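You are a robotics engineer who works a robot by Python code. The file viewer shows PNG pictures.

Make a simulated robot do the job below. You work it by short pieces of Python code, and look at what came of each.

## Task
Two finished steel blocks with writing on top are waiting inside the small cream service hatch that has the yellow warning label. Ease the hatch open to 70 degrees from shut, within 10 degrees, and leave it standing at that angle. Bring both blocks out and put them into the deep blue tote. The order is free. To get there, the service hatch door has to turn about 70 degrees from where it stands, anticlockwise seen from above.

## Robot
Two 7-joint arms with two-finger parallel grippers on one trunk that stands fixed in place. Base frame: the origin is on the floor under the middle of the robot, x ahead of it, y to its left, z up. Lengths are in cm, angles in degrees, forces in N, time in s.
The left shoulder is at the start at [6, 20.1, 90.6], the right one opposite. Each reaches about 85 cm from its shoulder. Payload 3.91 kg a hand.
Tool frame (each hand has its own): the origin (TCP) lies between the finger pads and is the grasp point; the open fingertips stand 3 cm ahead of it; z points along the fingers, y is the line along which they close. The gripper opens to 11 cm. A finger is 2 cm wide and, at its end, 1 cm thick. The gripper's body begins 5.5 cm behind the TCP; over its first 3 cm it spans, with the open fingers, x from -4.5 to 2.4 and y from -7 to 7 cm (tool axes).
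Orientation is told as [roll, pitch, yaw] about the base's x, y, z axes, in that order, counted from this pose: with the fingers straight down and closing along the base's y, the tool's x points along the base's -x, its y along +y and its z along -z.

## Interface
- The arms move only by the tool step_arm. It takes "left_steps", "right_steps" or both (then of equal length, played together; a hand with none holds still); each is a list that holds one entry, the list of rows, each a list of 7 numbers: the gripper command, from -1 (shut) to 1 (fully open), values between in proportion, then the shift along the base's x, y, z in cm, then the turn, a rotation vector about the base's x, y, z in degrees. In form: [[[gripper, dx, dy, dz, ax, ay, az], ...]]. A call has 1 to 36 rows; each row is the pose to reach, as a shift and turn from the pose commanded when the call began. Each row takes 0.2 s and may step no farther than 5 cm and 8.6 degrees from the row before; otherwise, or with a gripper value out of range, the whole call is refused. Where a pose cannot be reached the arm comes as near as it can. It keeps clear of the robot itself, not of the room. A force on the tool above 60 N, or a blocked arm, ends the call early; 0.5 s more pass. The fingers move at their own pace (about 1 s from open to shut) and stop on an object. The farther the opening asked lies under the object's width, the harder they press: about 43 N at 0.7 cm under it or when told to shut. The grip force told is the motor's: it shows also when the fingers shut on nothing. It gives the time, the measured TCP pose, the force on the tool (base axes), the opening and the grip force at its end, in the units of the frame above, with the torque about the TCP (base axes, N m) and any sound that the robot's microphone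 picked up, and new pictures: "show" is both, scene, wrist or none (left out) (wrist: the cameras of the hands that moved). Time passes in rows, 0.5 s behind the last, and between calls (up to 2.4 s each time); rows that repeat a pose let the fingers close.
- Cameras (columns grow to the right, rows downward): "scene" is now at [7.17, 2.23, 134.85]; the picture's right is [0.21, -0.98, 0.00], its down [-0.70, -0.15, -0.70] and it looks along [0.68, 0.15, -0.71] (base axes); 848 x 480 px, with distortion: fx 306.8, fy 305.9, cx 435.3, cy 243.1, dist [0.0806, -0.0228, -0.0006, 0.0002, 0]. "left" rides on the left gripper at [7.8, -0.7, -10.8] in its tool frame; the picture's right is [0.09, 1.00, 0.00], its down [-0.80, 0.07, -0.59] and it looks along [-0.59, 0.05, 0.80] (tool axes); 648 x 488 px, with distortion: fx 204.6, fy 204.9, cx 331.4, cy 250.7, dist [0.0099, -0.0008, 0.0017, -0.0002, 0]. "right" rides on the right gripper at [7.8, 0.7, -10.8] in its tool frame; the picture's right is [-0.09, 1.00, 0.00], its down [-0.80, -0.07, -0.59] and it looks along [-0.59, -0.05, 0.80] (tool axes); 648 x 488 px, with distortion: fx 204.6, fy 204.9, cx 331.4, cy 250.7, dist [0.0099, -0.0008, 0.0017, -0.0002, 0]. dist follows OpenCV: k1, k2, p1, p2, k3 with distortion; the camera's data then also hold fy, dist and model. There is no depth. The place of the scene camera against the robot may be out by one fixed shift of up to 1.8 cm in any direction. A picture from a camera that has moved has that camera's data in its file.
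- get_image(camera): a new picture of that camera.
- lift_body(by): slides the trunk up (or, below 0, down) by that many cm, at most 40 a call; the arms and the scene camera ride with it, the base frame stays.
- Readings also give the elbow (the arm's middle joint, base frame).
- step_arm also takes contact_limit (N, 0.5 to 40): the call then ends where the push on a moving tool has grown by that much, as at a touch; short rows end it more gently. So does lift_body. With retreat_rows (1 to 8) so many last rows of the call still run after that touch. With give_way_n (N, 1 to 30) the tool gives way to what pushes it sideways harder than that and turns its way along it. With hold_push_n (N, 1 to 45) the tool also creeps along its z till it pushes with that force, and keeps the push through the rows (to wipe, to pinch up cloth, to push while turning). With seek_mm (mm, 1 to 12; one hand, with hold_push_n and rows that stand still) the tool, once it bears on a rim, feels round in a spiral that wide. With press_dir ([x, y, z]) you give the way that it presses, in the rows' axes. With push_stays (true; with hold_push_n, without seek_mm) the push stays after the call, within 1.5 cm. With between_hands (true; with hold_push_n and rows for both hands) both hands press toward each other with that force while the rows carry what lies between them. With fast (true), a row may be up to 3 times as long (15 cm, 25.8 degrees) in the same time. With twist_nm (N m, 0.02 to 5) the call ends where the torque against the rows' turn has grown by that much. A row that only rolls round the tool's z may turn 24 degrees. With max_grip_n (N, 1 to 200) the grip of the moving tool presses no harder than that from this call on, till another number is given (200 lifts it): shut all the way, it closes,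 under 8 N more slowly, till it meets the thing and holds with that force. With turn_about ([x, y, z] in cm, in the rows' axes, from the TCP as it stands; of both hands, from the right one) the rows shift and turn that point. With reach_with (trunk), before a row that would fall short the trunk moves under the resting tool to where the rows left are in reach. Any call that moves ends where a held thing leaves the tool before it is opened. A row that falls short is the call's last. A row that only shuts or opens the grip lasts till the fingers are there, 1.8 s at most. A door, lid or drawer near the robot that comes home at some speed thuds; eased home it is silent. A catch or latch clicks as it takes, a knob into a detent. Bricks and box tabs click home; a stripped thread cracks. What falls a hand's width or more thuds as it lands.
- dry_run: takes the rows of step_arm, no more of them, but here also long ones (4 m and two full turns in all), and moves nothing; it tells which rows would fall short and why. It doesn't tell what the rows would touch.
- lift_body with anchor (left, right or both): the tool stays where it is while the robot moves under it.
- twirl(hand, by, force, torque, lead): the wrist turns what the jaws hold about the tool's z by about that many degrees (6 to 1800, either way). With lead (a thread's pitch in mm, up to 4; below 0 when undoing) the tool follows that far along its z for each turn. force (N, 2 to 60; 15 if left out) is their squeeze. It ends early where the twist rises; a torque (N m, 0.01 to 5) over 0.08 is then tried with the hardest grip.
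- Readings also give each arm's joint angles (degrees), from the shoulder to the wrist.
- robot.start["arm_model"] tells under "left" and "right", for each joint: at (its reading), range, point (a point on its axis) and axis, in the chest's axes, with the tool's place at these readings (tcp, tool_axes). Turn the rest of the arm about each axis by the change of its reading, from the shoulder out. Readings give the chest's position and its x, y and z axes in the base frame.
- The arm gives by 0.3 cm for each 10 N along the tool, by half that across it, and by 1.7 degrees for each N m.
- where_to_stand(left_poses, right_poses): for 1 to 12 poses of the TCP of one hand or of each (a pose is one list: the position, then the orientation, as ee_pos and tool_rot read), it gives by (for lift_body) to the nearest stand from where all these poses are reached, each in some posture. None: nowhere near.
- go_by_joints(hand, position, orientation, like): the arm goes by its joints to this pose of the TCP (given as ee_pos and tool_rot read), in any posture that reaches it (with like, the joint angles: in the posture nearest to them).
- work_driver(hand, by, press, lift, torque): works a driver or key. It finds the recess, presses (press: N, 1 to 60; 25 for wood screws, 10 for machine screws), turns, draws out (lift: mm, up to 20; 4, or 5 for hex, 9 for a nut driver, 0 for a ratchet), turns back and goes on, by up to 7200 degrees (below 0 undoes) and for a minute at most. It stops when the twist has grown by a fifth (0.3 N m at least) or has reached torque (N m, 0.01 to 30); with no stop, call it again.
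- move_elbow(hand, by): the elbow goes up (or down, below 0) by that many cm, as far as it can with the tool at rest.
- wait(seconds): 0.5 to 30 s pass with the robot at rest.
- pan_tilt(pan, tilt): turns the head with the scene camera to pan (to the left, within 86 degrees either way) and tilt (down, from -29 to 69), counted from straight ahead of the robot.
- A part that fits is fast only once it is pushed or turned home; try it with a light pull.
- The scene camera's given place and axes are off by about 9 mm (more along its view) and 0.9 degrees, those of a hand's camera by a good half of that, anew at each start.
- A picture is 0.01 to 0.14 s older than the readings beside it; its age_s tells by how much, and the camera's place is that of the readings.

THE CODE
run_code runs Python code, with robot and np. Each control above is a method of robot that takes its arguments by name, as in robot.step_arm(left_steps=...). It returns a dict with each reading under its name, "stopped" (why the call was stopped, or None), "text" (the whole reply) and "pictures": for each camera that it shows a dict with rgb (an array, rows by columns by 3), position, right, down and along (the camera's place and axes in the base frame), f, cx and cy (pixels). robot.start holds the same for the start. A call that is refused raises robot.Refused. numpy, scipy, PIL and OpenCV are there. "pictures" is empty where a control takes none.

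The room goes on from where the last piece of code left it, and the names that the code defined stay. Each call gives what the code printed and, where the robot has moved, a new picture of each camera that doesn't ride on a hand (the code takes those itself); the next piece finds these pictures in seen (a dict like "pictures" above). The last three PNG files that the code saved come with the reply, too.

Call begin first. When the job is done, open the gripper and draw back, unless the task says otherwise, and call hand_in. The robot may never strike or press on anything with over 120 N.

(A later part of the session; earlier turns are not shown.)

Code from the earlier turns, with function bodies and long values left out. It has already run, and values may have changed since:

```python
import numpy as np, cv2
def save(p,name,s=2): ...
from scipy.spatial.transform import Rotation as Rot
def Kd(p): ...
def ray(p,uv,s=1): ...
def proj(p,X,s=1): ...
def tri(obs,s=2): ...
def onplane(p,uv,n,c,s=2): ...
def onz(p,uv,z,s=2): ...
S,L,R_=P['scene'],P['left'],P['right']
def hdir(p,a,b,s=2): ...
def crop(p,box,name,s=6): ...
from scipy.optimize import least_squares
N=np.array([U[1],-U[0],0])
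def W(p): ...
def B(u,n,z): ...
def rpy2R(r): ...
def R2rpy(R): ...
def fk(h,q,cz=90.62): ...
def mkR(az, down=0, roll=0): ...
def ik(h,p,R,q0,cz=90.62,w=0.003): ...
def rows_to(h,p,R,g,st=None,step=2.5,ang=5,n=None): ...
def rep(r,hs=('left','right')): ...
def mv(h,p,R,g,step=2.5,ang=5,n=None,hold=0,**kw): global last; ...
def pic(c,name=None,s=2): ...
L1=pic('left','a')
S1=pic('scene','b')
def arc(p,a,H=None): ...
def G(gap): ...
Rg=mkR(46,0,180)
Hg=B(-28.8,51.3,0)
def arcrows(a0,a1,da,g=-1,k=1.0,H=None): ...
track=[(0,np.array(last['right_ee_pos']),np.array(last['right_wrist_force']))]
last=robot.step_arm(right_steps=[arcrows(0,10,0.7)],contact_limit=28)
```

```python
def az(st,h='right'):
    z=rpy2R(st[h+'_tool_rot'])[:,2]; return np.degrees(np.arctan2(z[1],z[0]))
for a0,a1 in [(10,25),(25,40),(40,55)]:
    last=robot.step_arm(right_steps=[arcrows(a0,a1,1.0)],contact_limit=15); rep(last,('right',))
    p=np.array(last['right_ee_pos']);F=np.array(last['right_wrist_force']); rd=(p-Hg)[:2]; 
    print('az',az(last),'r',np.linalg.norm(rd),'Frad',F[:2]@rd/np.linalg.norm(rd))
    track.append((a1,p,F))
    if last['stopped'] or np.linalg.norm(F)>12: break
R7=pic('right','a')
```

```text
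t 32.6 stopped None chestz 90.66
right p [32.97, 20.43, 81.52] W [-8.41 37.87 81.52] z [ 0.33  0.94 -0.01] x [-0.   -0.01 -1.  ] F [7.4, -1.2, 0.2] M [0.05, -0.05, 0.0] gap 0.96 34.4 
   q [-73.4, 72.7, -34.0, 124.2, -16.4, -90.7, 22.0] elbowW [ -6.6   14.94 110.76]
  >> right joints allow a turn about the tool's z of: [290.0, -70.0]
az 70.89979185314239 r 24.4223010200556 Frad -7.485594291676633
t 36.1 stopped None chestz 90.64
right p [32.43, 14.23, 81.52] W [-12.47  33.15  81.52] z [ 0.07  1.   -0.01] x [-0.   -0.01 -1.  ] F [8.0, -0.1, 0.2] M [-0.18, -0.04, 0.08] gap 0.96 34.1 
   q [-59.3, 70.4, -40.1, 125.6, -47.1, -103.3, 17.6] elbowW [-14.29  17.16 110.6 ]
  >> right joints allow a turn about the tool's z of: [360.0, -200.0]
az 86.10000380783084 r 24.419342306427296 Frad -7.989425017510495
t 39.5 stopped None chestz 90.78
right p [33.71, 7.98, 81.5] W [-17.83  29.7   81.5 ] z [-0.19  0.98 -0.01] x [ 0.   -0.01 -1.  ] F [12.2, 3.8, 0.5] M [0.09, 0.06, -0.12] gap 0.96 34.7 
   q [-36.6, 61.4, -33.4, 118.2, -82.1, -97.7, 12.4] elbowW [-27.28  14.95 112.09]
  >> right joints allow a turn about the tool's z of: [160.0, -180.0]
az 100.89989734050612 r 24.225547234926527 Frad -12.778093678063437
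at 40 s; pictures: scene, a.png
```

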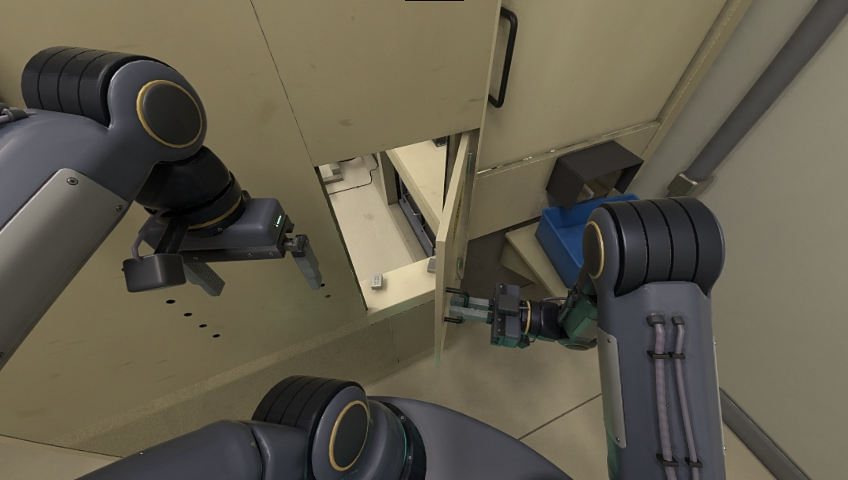

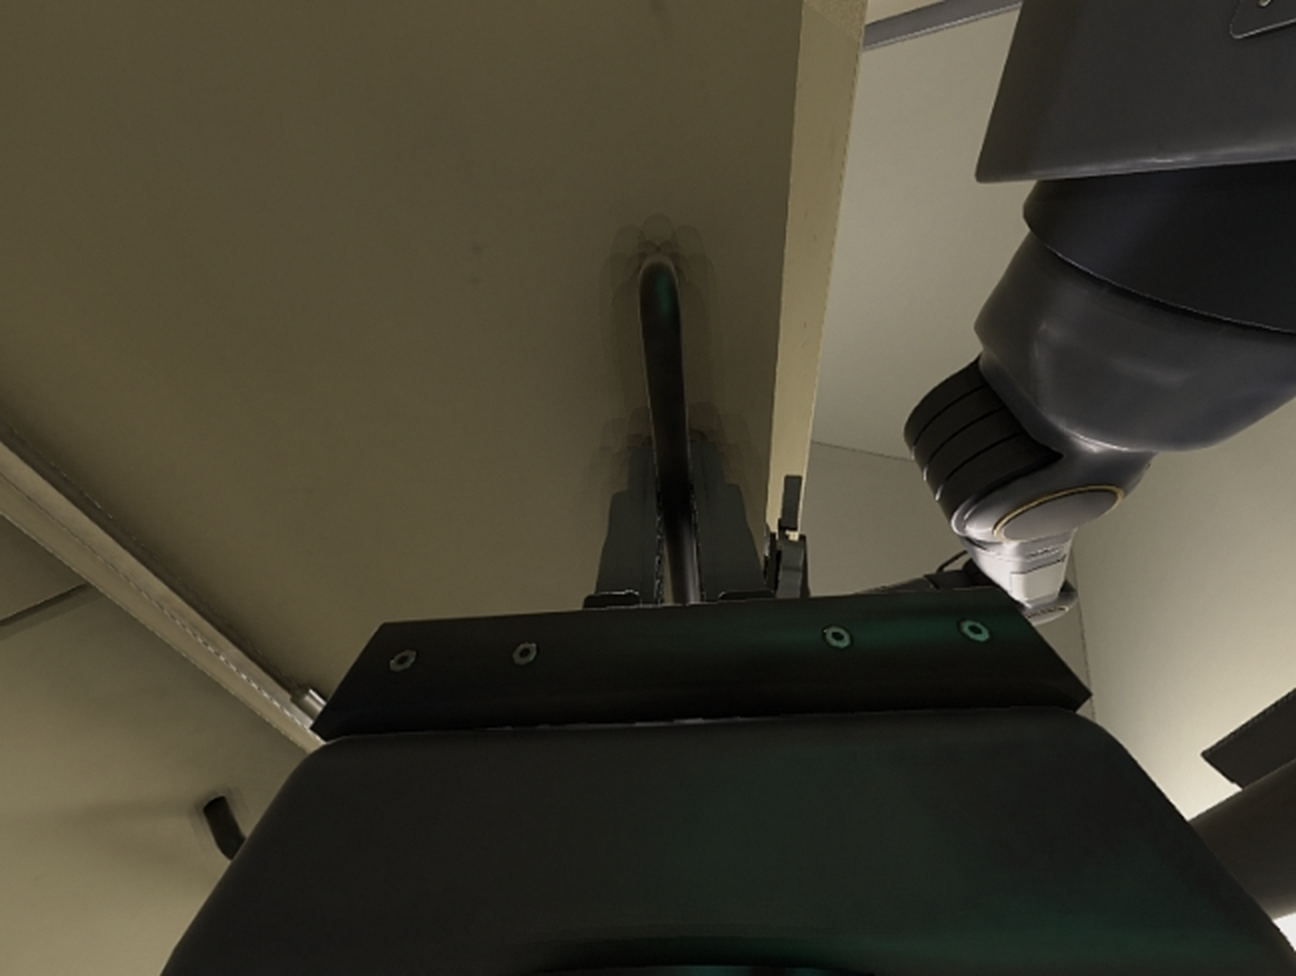

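```python
pts=np.array([t[1][:2] for t in track])
# rigid fit: angle from tool az
angs=np.array([0,10,24.9,40.1,54.9])
def f(x):
    H=np.r_[x[:2],0];p0=np.r_[x[2:4],0]
    return np.concatenate([arc(p0,a,H)[:2]-p for a,p in zip(angs,pts)])
s=least_squares(f,np.r_[Hg[:2],pts[0]]); print(W(np.r_[s.x[:2],0]),s.fun)
rd=np.array(last['right_ee_pos'])-Hg; rd[2]=0; rd/=np.linalg.norm(rd)
last=robot.step_arm(right_steps=[[[-1]+list(-0.2*rd)+[0,0,0]]*2]); rep(last,('right',))
Hg=B(-28.7,51.7,0)
for a0,a1 in [(55,64),(64,73)]:
    last=robot.step_arm(right_steps=[arcrows(a0,a1,0.8)],contact_limit=12); rep(last,('right',))
    p=np.array(last['right_ee_pos']);F=np.array(last['right_wrist_force']); rd=(p-Hg)[:2]; 
    print('az',az(last),'r',np.linalg.norm(rd),'Frad',F[:2]@rd/np.linalg.norm(rd))
    track.append((a1,p,F))
    if last['stopped'] or np.linalg.norm(F)>12: break
R8=pic('right','a'); S3=pic('scene'); crop(S3,(300,120,500,380),'b.png',4)
```

```text
[-28.48  51.63   0.  ] [-0.06  0.05  0.08 -0.14 -0.04  0.16  0.05 -0.08 -0.03  0.  ]
t 40.0 stopped None chestz 90.57
right p [33.72, 7.97, 81.5] W [-17.85  29.7   81.5 ] z [-0.19  0.98 -0.01] x [ 0.   -0.01 -1.  ] F [7.3, 2.0, 0.4] M [-0.02, 0.0, -0.14] gap 0.96 34.1 
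   q [-36.5, 61.4, -33.3, 118.0, -82.2, -97.7, 12.6] elbowW [-27.28  14.95 112.09]
  >> right joints allow a turn about the tool's z of: [160.0, -180.0]
t 42.8 stopped None chestz 90.55
right p [35.08, 4.45, 81.53] W [-21.32  28.21  81.53] z [-0.34  0.94 -0.01] x [ 0.   -0.01 -1.  ] F [6.9, 4.0, 0.4] M [0.0, 0.04, 0.11] gap 0.96 34.2 
   q [-27.0, 59.4, -29.8, 109.7, -98.4, -98.0, 17.0] elbowW [-32.17  13.19 111.13]
  >> right joints allow a turn about the tool's z of: [150.0, -190.0]
az 110.00016420040421 r 24.619115026661085 Frad -7.962715266315803
t 45.5 stopped None chestz 90.55
right p [37.1, 1.36, 81.44] W [-24.94  27.5   81.44] z [-0.48  0.87 -0.01] x [ 0.   -0.01 -1.  ] F [8.8, 6.0, 0.0] M [0.1, 0.09, 0.12] gap 0.96 34.4 
   q [-18.5, 59.2, -24.6, 99.8, -111.8, -100.4, 22.9] elbowW [-36.02  11.67 109.88]
  >> right joints allow a turn about the tool's z of: [150.0, -230.0]
az 119.00004568070086 r 24.488664235895058 Frad -10.64857849735185
at 46 s; pictures: scene, a.png, b.png
```

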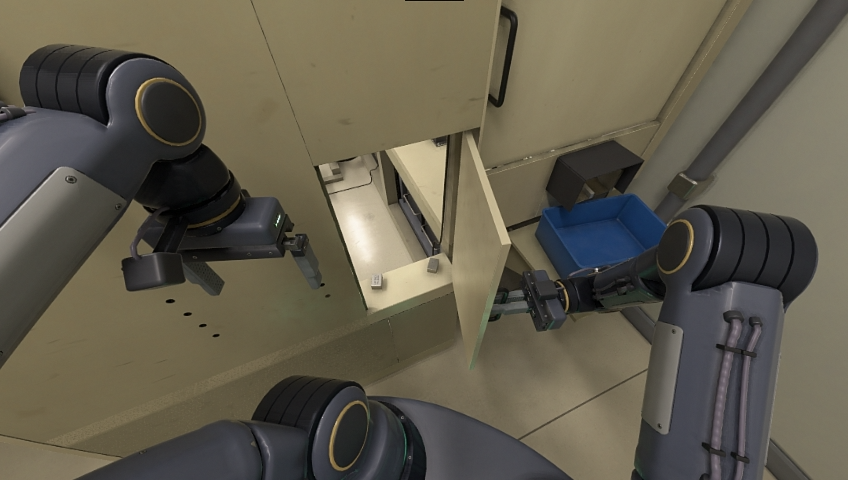

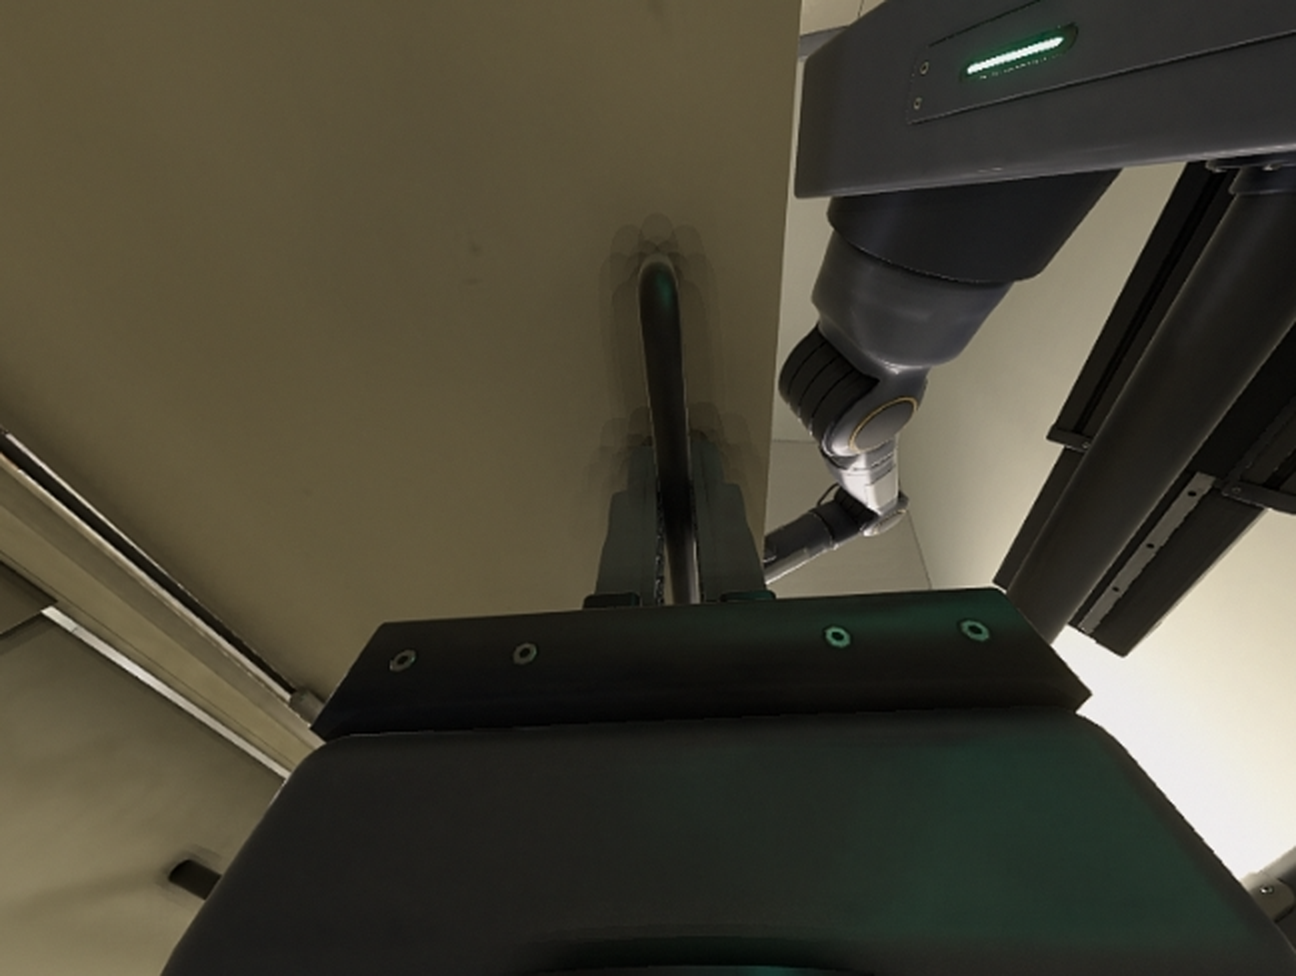

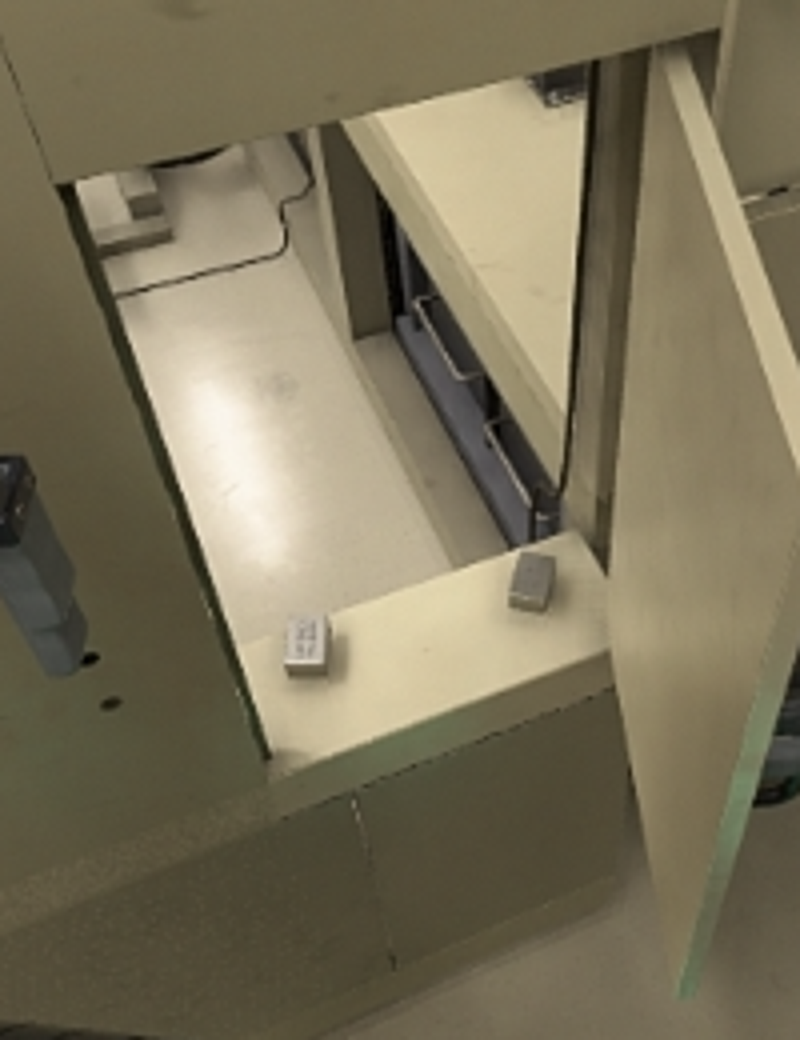

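```python
rd=np.array(last['right_ee_pos'])-Hg; rd[2]=0; rd/=np.linalg.norm(rd)
last=robot.step_arm(right_steps=[[[-1]+list(-0.3*rd)+[0,0,0]]*3]); rep(last,('right',))
hold_p=np.array(last['right_ee_pos']); hold_R=rpy2R(last['right_tool_rot'])
last=robot.step_arm(right_steps=[[[G(3.5),0,0,0,0,0,0]]*3]); rep(last,('right',))
last=robot.wait(seconds=2)
R9=pic('right','a')
```

```text
t 46.2 stopped None chestz 90.56
right p [37.11, 1.35, 81.44] W [-24.95  27.5   81.44] z [-0.48  0.87 -0.01] x [ 0.   -0.01 -1.  ] F [3.0, 1.8, -0.4] M [0.05, -0.03, 0.08] gap 0.96 34.6 
   q [-18.5, 59.3, -24.5, 99.5, -111.8, -100.4, 23.1] elbowW [-35.72  11.87 109.92]
  >> right joints allow a turn about the tool's z of: [150.0, -230.0]
t 48.2 stopped None chestz 90.56
right p [37.2, 1.3, 81.47] W [-25.05  27.53  81.47] z [-0.48  0.87 -0.01] x [ 0.   -0.01 -1.  ] F [0.7, -0.2, -0.1] M [0.0, -0.01, 0.0] gap 3.45 0.1 
   q [-18.6, 59.2, -24.5, 99.6, -111.7, -100.4, 23.2] elbowW [-35.91  11.73 110.11]
  >> right joints allow a turn about the tool's z of: [150.0, -230.0]
at 50 s; pictures: scene, a.png
```

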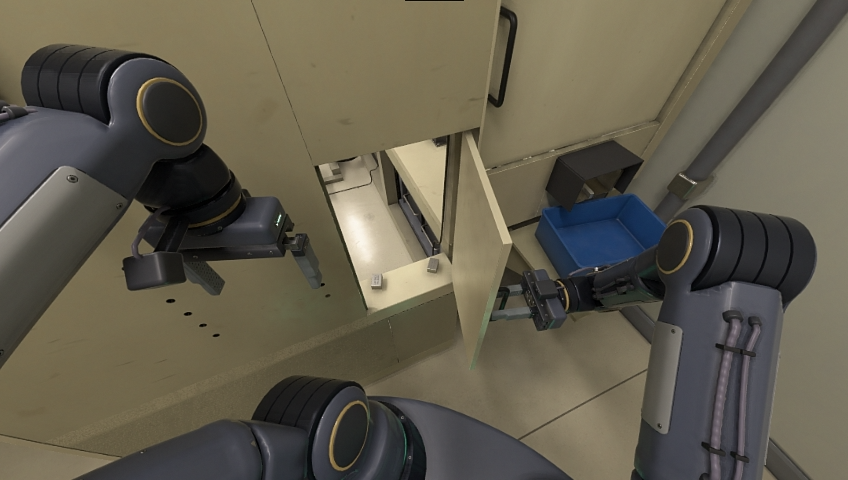

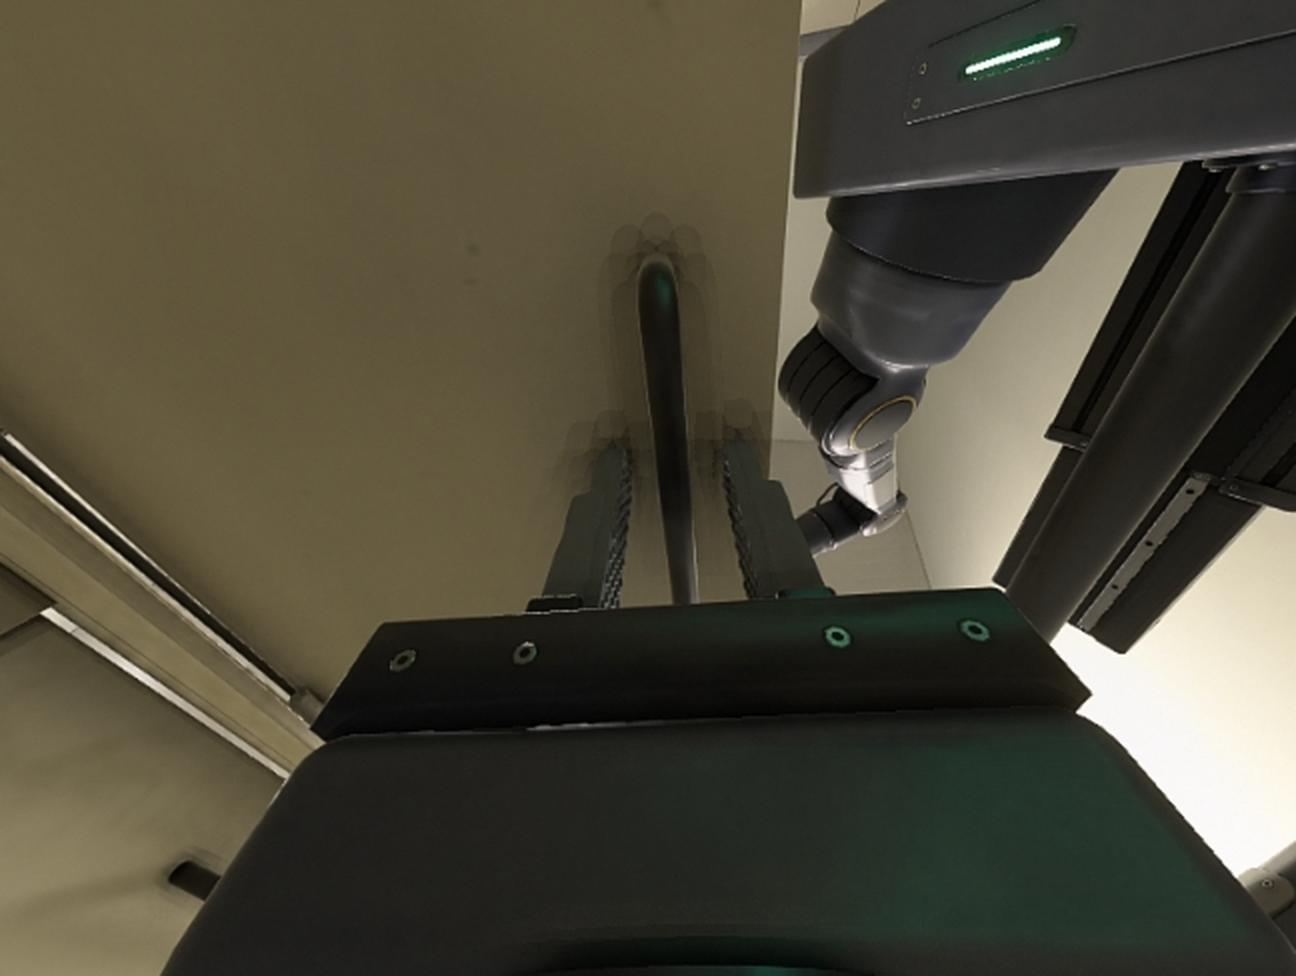

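```python
mv('right',np.array(last['right_ee_pos'])-9*hold_R[:,2],hold_R,G(3.5),step=0.8)
R10=pic('right','a')
S4=pic('scene')
def c2(box,s,uv): return (box[0]+uv[0]/s-0.5,box[1]+uv[1]/s-0.5)
bx=(300,120)
print('sill front on n=50.3', [W(onplane(S3,c2(bx,4,uv),N,50.3,1)) for uv in [(277,782),(608,652)]])
for z in (57,58):
  for nm,uv,dz in [('A',(307,640),2),('Bk',(533,575),2),('rearL',(240,645),0),('rearR',(575,531),0),('frontL',(277,782),0),('frontR',(608,652),0)]:
    print(z,nm,W(onz(S3,c2(bx,4,uv),z+dz,1)))
crop(S4,(360,240,460,310),'b.png',10)
```

```text
t 53.1 stopped None chestz 90.58
right p [41.49, -6.64, 81.53] W [-33.73  25.06  81.53] z [-0.48  0.87 -0.01] x [ 0.   -0.01 -1.  ] F [1.2, -0.4, 0.4] M [0.0, -0.04, 0.02] gap 3.45 0.1 
   q [-2.3, 57.5, -16.7, 88.9, -124.0, -103.5, 30.0] elbowW [-42.52   7.07 108.16]
  >> right joints allow a turn about the tool's z of: [150.0, -230.0]
sill front on n=50.3 [array([-1.57, 50.3 , 56.12]), array([-26.96,  50.3 ,  56.12])]
57 A [-6.69 58.61 59.  ]
57 Bk [-23.92  57.17  59.  ]
57 rearL [-2.22 61.62 57.  ]
57 rearR [-29.33  61.1   57.  ]
57 frontL [-1.58 49.81 57.  ]
57 frontR [-26.68  49.81  57.  ]
58 A [-6.63 57.93 60.  ]
58 Bk [-23.63  56.5   60.  ]
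58 rearL [-2.22 60.91 58.  ]
58 rearR [-28.98  60.4   58.  ]
58 frontL [-1.58 49.26 58.  ]
58 frontR [-26.36  49.25  58.  ]
at 53 s; pictures: scene, a.png, b.png
```

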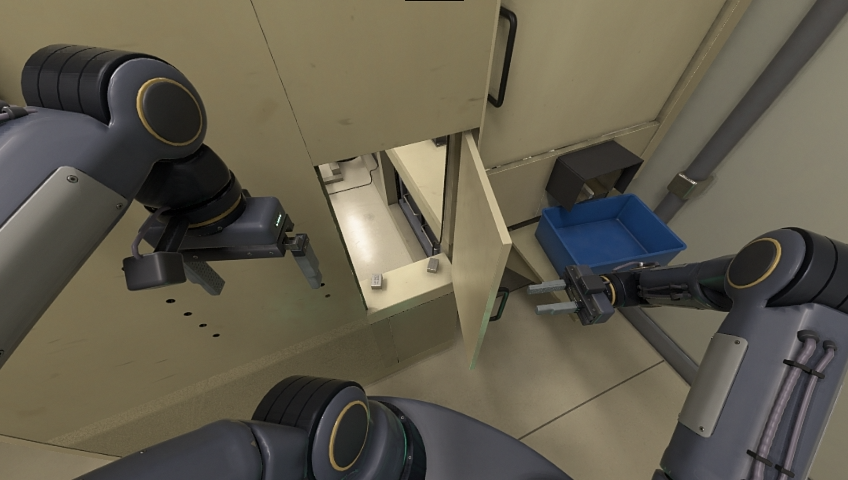

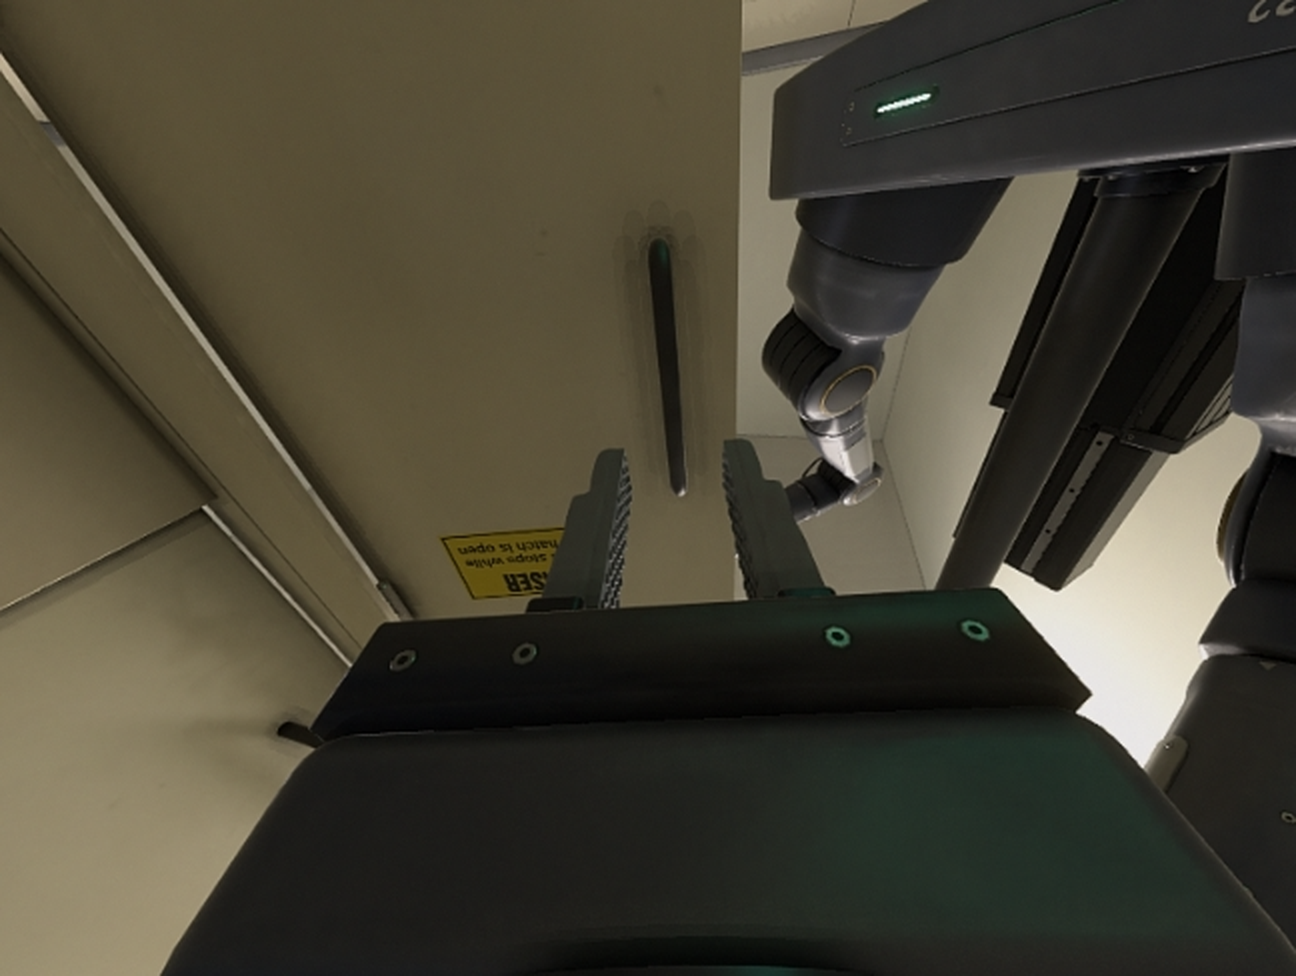

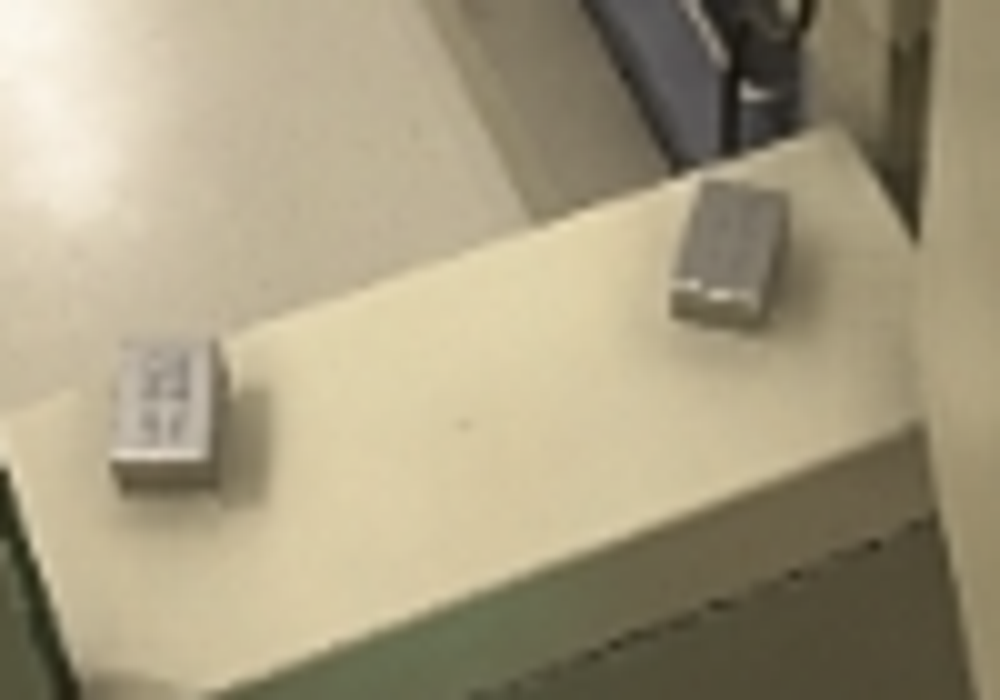

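```python
mv('right',[50,-18,92],mkR(70,45,180),1,step=1.5,ang=3)
mv('right',[62,-24,92],mkR(20,75,180),1,step=1.5,ang=3)
R11=pic('right','a')
```

```text
t 58.7 stopped None chestz 90.58
right p [50.02, -17.86, 91.98] W [-47.72  23.33  91.98] z [ 0.24  0.67 -0.7 ] x [-0.23 -0.66 -0.71] F [0.2, 0.6, 0.5] M [0.03, -0.01, 0.01] gap 11.04 0.1 
   q [-23.7, 23.2, -41.2, 95.9, -134.0, -64.9, 72.9] elbowW [-31.26  -4.59 121.43]
  >> right joints allow a turn about the tool's z of: [110.0, -260.0]
t 64.1 stopped None chestz 90.63
right p [61.95, -24.1, 92.16] W [-60.52  27.51  92.16] z [ 0.24  0.09 -0.97] x [-0.91 -0.33 -0.26] F [-0.4, 0.1, -0.1] M [-0.01, 0.01, 0.01] gap 11.04 0.1 
   q [-31.6, 49.5, -64.5, 63.1, -144.9, -71.5, 137.1] elbowW [-30.22   9.36 115.7 ]
  >> right joints allow a turn about the tool's z of: [40.0, -310.0]
at 64 s; pictures: scene, a.png
```

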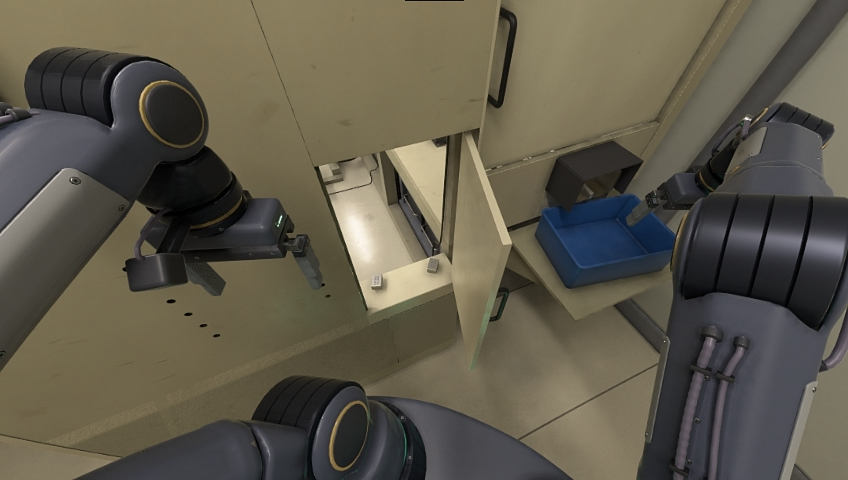

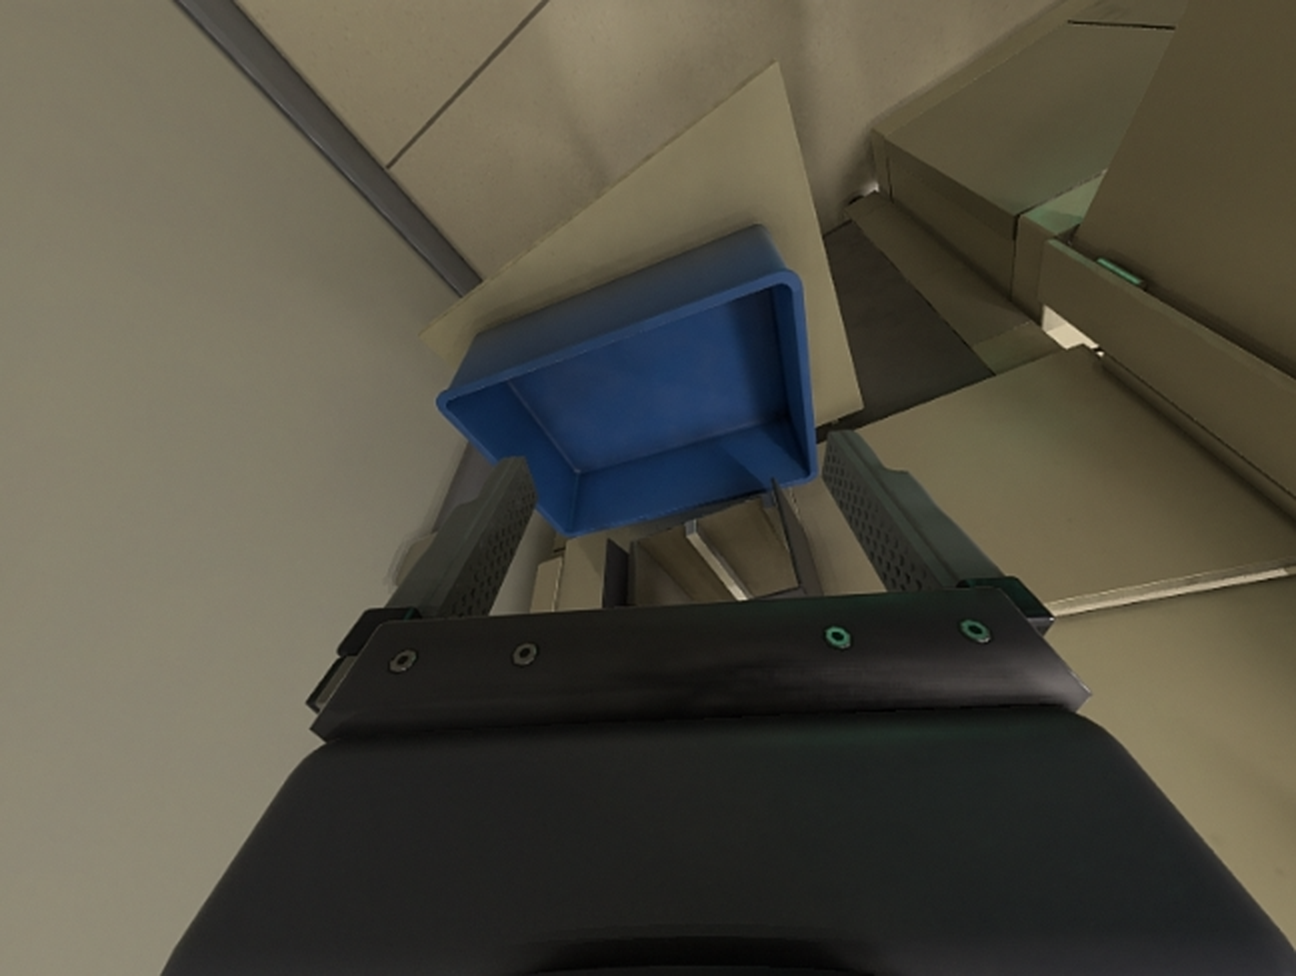

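```python
for n,o in dict(toteNear=[(S4,(1162,534)),(R11,(793,276)),(R_,(586,483)),(L1,(160,431))],toteL=[(S4,(1086,421)),(R11,(815,480)),(R_,(697,585)),(L1,(268,559))],
   toteR=[(S4,(1373,494)),(R11,(439,400)),(L,(227,598))],toteFar=[(S4,(1269,391)),(R11,(568,535)),(L1,(80,567))],
   floorFar=[(R11,(578,472)),(L1,(148,521))],shelfc=[(S1,(1150,641)),(L1,(207,328)),(R_,(560,378)),(R11,(777,62))],shelfL=[(S1,(1011,468)),(L1,(377,524)),(R_,(746,517)),(R11,(863,408))],
   chute=[(R11,(773,479)),(L1,(190,550))]).items():
    X,e=tri(o);print(n,X,W(X),e)
def tool2b(st,h,p): return np.array(st[h+'_ee_pos'])+np.atleast_2d(p)@rpy2R(st[h+'_tool_rot']).T
print('R',proj(R11,tool2b(last,'right',[[1,-5.5,3],[1,5.5,3],[-1,-5.5,3],[-1,5.5,3]]),2))
L2=pic('left')
print('L',proj(L2,tool2b(last,'left',[[1,-5.5,3],[1,5.5,3],[-1,-5.5,3],[-1,5.5,3]]),2))
crop(R11,(230,200,450,280),'a.png',6);crop(L2,(230,195,450,275),'b.png',6)
```

```text
toteNear [ 61.49 -14.68  70.21] [-53.45  33.75  70.21] [0.68 0.56 0.9  1.22]
toteL [78.41 -2.83 71.45] [-56.79  54.14  71.45] [1.03 0.9  1.08 1.39]
toteR [ 78.22 -40.    69.58] [-83.26  28.04  69.58] [0.2  1.06 0.93]
toteFar [ 93.62 -27.25  71.41] [-84.89  47.98  71.41] [0.77 1.44 1.1 ]
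floorFar [ 93.77 -27.01  60.98] [-84.82  48.24  60.98] [1.37 1.37]
shelfc [ 52.9  -17.86  58.64] [-49.73  25.39  58.64] [0.49 1.21 0.83 0.48]
shelfL [76.44  5.8  59.86] [-49.24  58.76  59.86] [1.12 1.32 1.08 0.71]
chute [76.15 -9.3  74.51] [-59.84  48.01  74.51] [0.95 0.95]
R [[513.6  442.71]
 [810.75 418.78]
 [528.67 486.58]
 [804.36 465.99]]
L [[513.49 413.31]
 [808.31 437.82]
 [519.91 460.58]
 [793.56 481.63]]
at 64 s; pictures: a.png, b.png
```

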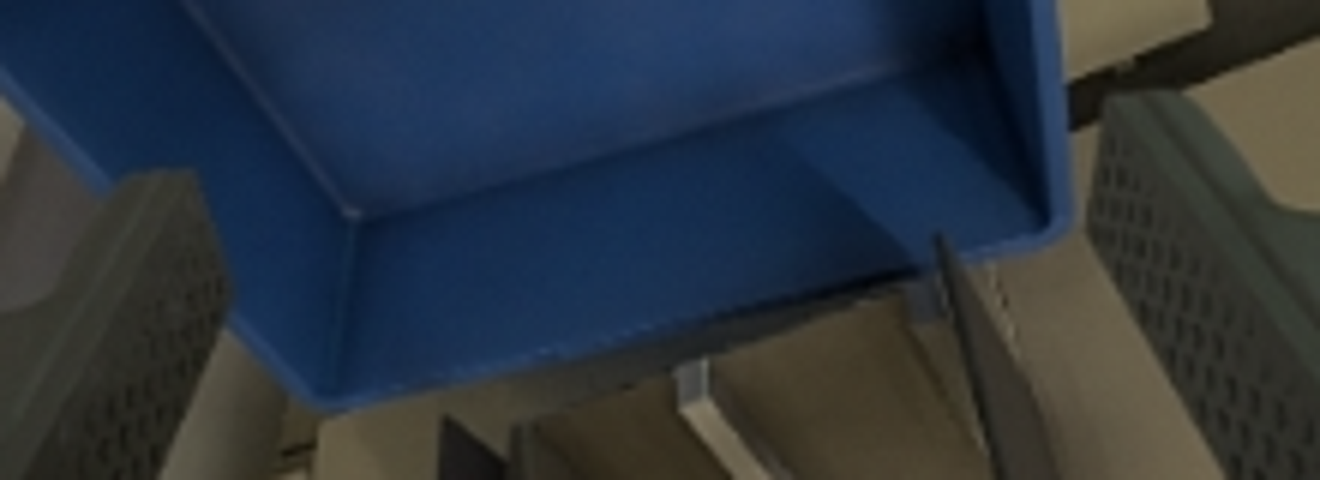

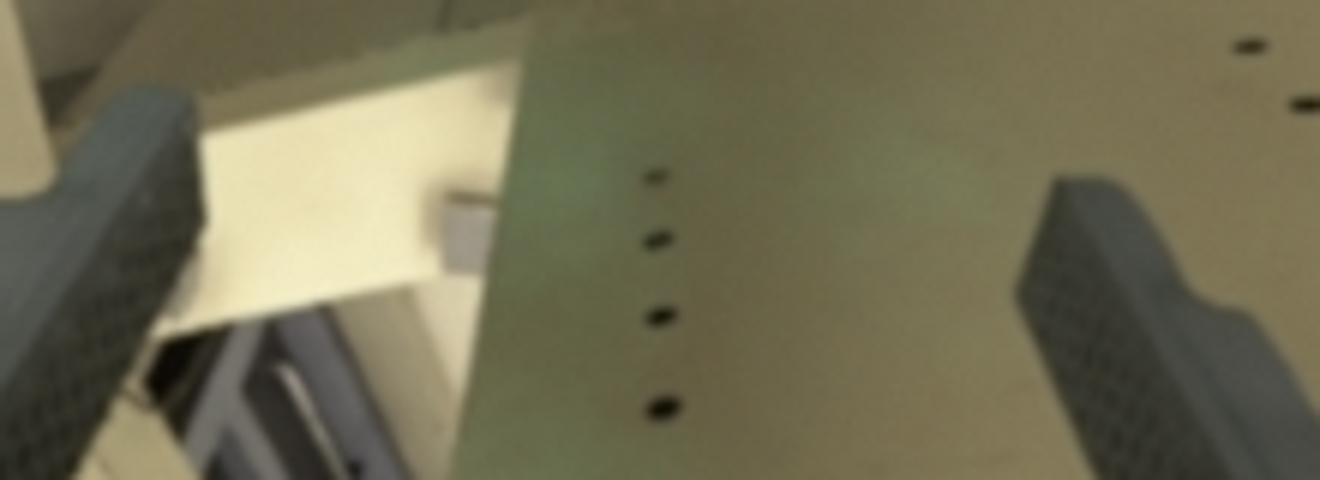

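```python
mv('right',[48,-33,108],mkR(20,75,180),1,step=1.5,ang=3)
# clearance model in wall frame
DOOR=73
def box_d(P,lo,hi):
    d=np.maximum(np.maximum(lo-P,P-hi),0); ins=np.minimum(np.max(np.maximum(lo-P,P-hi),-1),0); return np.linalg.norm(d,axis=-1)+ins
ENV=dict(wallL=([-0.9,50.2,0],[80,55,200]),top=([-31,50.2,105.5],[0,55,200]),jambR=([-31.5,50.2,0],[-28.7,64,200]),sill=([-31,50.2,0],[0,62,57]),
         pipe=([21.5,41.5,117],[29,50,200]),shelf=([-90,23,50],[-49,62,58.5]),chute=([-82,46,72],[-57,65,92]),big=([-120,62,0],[-31,70,160]))
def env_d(P):
    Pw=W(P); out={k:box_d(Pw,np.array(lo),np.array(hi)) for k,(lo,hi) in ENV.items()}
    Pd=W(Hg+Rot.from_euler('z',-DOOR,degrees=True).apply(P-Hg))
    out['door']=box_d(Pd,np.array([-28.6,51.6,57]),np.array([-1.0,53.7,105.5]))
    out['handle']=box_d(Pd,np.array([-5,47.6,75]),np.array([-3.8,52,88.3]))
    return out
def gridbox(lo,hi,n=(3,9,3)):
    return np.stack(np.meshgrid(*[np.linspace(a,b,k) for a,b,k in zip(lo,hi,n)]),-1).reshape(-1,3)
def hand_spheres(gap=5):
    g=gap/2
    P=[gridbox([-2.4,-6.6,-13],[2.4,6.6,-5.5],(3,13,5)),gridbox([-4.5,-2.5,-10],[-2.4,2.5,-5.5],(2,4,3)),
       gridbox([-1,g,-5.5],[1,g+1.6,0],(2,2,5)),gridbox([-1,-g-1.6,-5.5],[1,-g,0],(2,2,5)),gridbox([-1,g,0],[1,g+1,3],(2,2,3)),gridbox([-1,-g-1,0],[1,-g,3],(2,2,3))]
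    r=[np.zeros(len(x)) for x in P]
    P+= [np.array([[8.3,0,-12.2],[5.5,0,-14],[0,0,-14],[0,0,-17]])]; r+=[np.array([2.8,2,4.3,4.3])]
    return np.vstack(P),np.concatenate(r)
def clear_hand(p,R,gap=5):
    Ph,rh=hand_spheres(gap); Ph=np.vstack([Ph,[0,0,-20.5]]); rh=np.r_[rh,6]
    return {k:round(float((v-rh).min()),1) for k,v in env_d(p+Ph@R.T).items()}
def clear_arm(h,q,cz):
    p,R,pts=fk(h,q,cz); t=np.linspace(0,1,12)[:,None]
    P=np.vstack([pts[1]+(pts[3]-pts[1])*t,pts[3]+(pts[5]-pts[3])*t,pts[3],pts[5]]); r=np.r_[[6]*12,[5.2]*12,7,6]
    return {k:round(float((v-r).min()),1) for k,v in env_d(P).items()}
def near(d,th=6): return {k:v for k,v in d.items() if v<th}
q=np.array(last['left_joint angles'])
for cz in [90.6,80,70,60]:
    qq=q.copy()
    for nm,p,R in [('view',B(-8,42,80),mkR(35,80,180)),('A',B(-7,58,60),mkR(30,70,180)),('B',B(-22,55,60),mkR(5,50,180))]:
        qq,e=ik('left',p,R,qq,cz); pts=fk('left',qq,cz)[2]
        print(cz,nm,qq.round(0),round(e,2),'el',W(pts[3]),'wr',W(pts[5]),near(clear_arm('left',qq,cz)),near(clear_hand(p,R)))
```

```text
t 67.9 stopped None chestz 90.62
right p [47.98, -33.06, 107.99] W [-57.17  11.25 107.99] z [ 0.24  0.09 -0.97] x [-0.91 -0.33 -0.26] F [0.4, -0.1, 0.0] M [0.0, 0.02, 0.01] gap 11.04 0.2 
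   q [-48.6, 34.8, -97.0, 66.2, -146.2, -93.4, 123.9] elbowW [-24.69   2.05 121.66]
  >> right joints allow a turn about the tool's z of: [60.0, -300.0]
90.6 view [ -0.  11.   4. 128. -42.  42.  70.] 0.0 el [ 13.75  30.86 121.79] wr [ -7.43  38.5  100.19] {} {'wallL': 5.8}
90.6 A [ -3.  56. -35. 108. -41.  -6.  57.] 0.0 el [ -5.59  41.83 109.02] wr [-5.27 51.22 79.27] {'wallL': -1.6, 'top': 1.4} {'wallL': -1.9, 'sill': -0.2}
90.6 B [-26.  75. -46. 107. -19. -32.  41.] 0.0 el [-17.58  32.15 103.95] wr [-13.66  44.81  75.71] {'door': -4.1, 'handle': 5.6} {'jambR': 2.3, 'sill': 0.1, 'door': -0.1}
80 view [  1.  -1.  13. 118. -30.  63.  59.] 0.0 el [ 18.76  26.1  111.77] wr [ -7.42  38.5  100.19] {} {'wallL': 5.8}
80 A [ 11.  32.  -9. 112. -64.  19.  67.] 0.0 el [  7.27  40.17 105.62] wr [-5.27 51.22 79.27] {'wallL': -3.0, 'top': 5.3} {'wallL': -1.9, 'sill': -0.2}
80 B [-32.  55. -48. 113. -31. -20.  44.] 0.0 el [-11.45  30.08 103.13] wr [-13.66  44.81  75.71] {'door': 1.2} {'jambR': 2.3, 'sill': 0.1, 'door': -0.1}
70 view [  1.  -5.  18. 103. -26.  81.  55.] 0.0 el [ 20.36  24.38 101.68] wr [ -7.42  38.49 100.19] {} {'wallL': 5.8}
70 A [ 17.  19.   5. 110. -47.  36.  49.] 0.0 el [13.05 35.45 99.  ] wr [-5.27 51.21 79.27] {'wallL': -3.1} {'wallL': -1.9, 'sill': -0.2}
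70 B [ 11.  29.  14. 113. -99.  25.  87.] 0.01 el [ 8.42 38.7  96.9 ] wr [-13.66  44.81  75.72] {'wallL': 3.4, 'door': 4.4} {'jambR': 2.3, 'sill': 0.1, 'door': -0.1}
60 view [ -3.  -3.  20.  84. -26. 100.  53.] 0.0 el [19.58 25.37 91.71] wr [ -7.42  38.49 100.19] {} {'wallL': 5.8}
60 A [ 15.  10.   9. 102. -36.  52.  38.] 0.0 el [15.6  31.11 90.83] wr [-5.27 51.21 79.27] {'wallL': -2.6} {'wallL': -1.9, 'sill': -0.2}
60 B [  2.  17.  11. 106. -61.  30.  52.] 0.0 el [11.5  33.4  90.23] wr [-13.66  44.81  75.71] {'wallL': 5.0, 'door': 4.4} {'jambR': 2.3, 'sill': 0.1, 'door': -0.1}
at 68 s; pictures: scene
```

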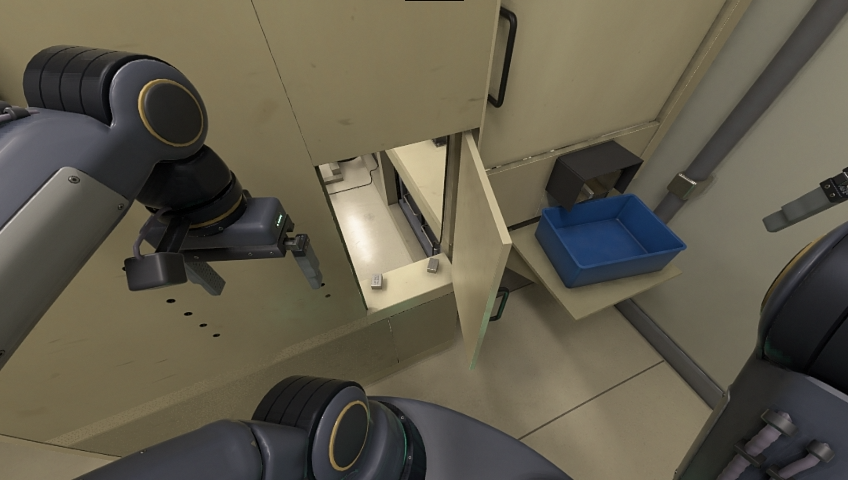

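```python
last=robot.lift_body(by=-22); rep(last)
last=robot.pan_tilt(pan=25,tilt=40)
S5=last['pictures']['scene']; save(S5,'a.png')
```

```text
t 71.0 stopped None chestz 68.69
left p [16.99, 31.05, 82.09] W [10.36 33.85 82.09] z [ 0.   -0.01 -1.  ] x [-0.91 -0.42  0.  ] F [1.1, -0.4, -0.3] M [0.01, -0.03, -0.04] gap 11.0 0.0 
   q [8.2, -35.2, 5.7, 110.2, -16.9, 102.9, 17.2] elbowW [28.61  9.3  95.89]
right p [47.95, -32.98, 86.07] W [-57.09  11.28  86.07] z [ 0.24  0.09 -0.97] x [-0.91 -0.33 -0.26] F [0.1, 0.1, -0.4] M [0.0, -0.04, -0.04] gap 11.04 0.1 
   q [-48.7, 34.9, -97.1, 66.4, -146.1, -93.3, 123.9] elbowW [-24.62   1.96  99.76]
at 72 s; pictures: scene, a.png
```

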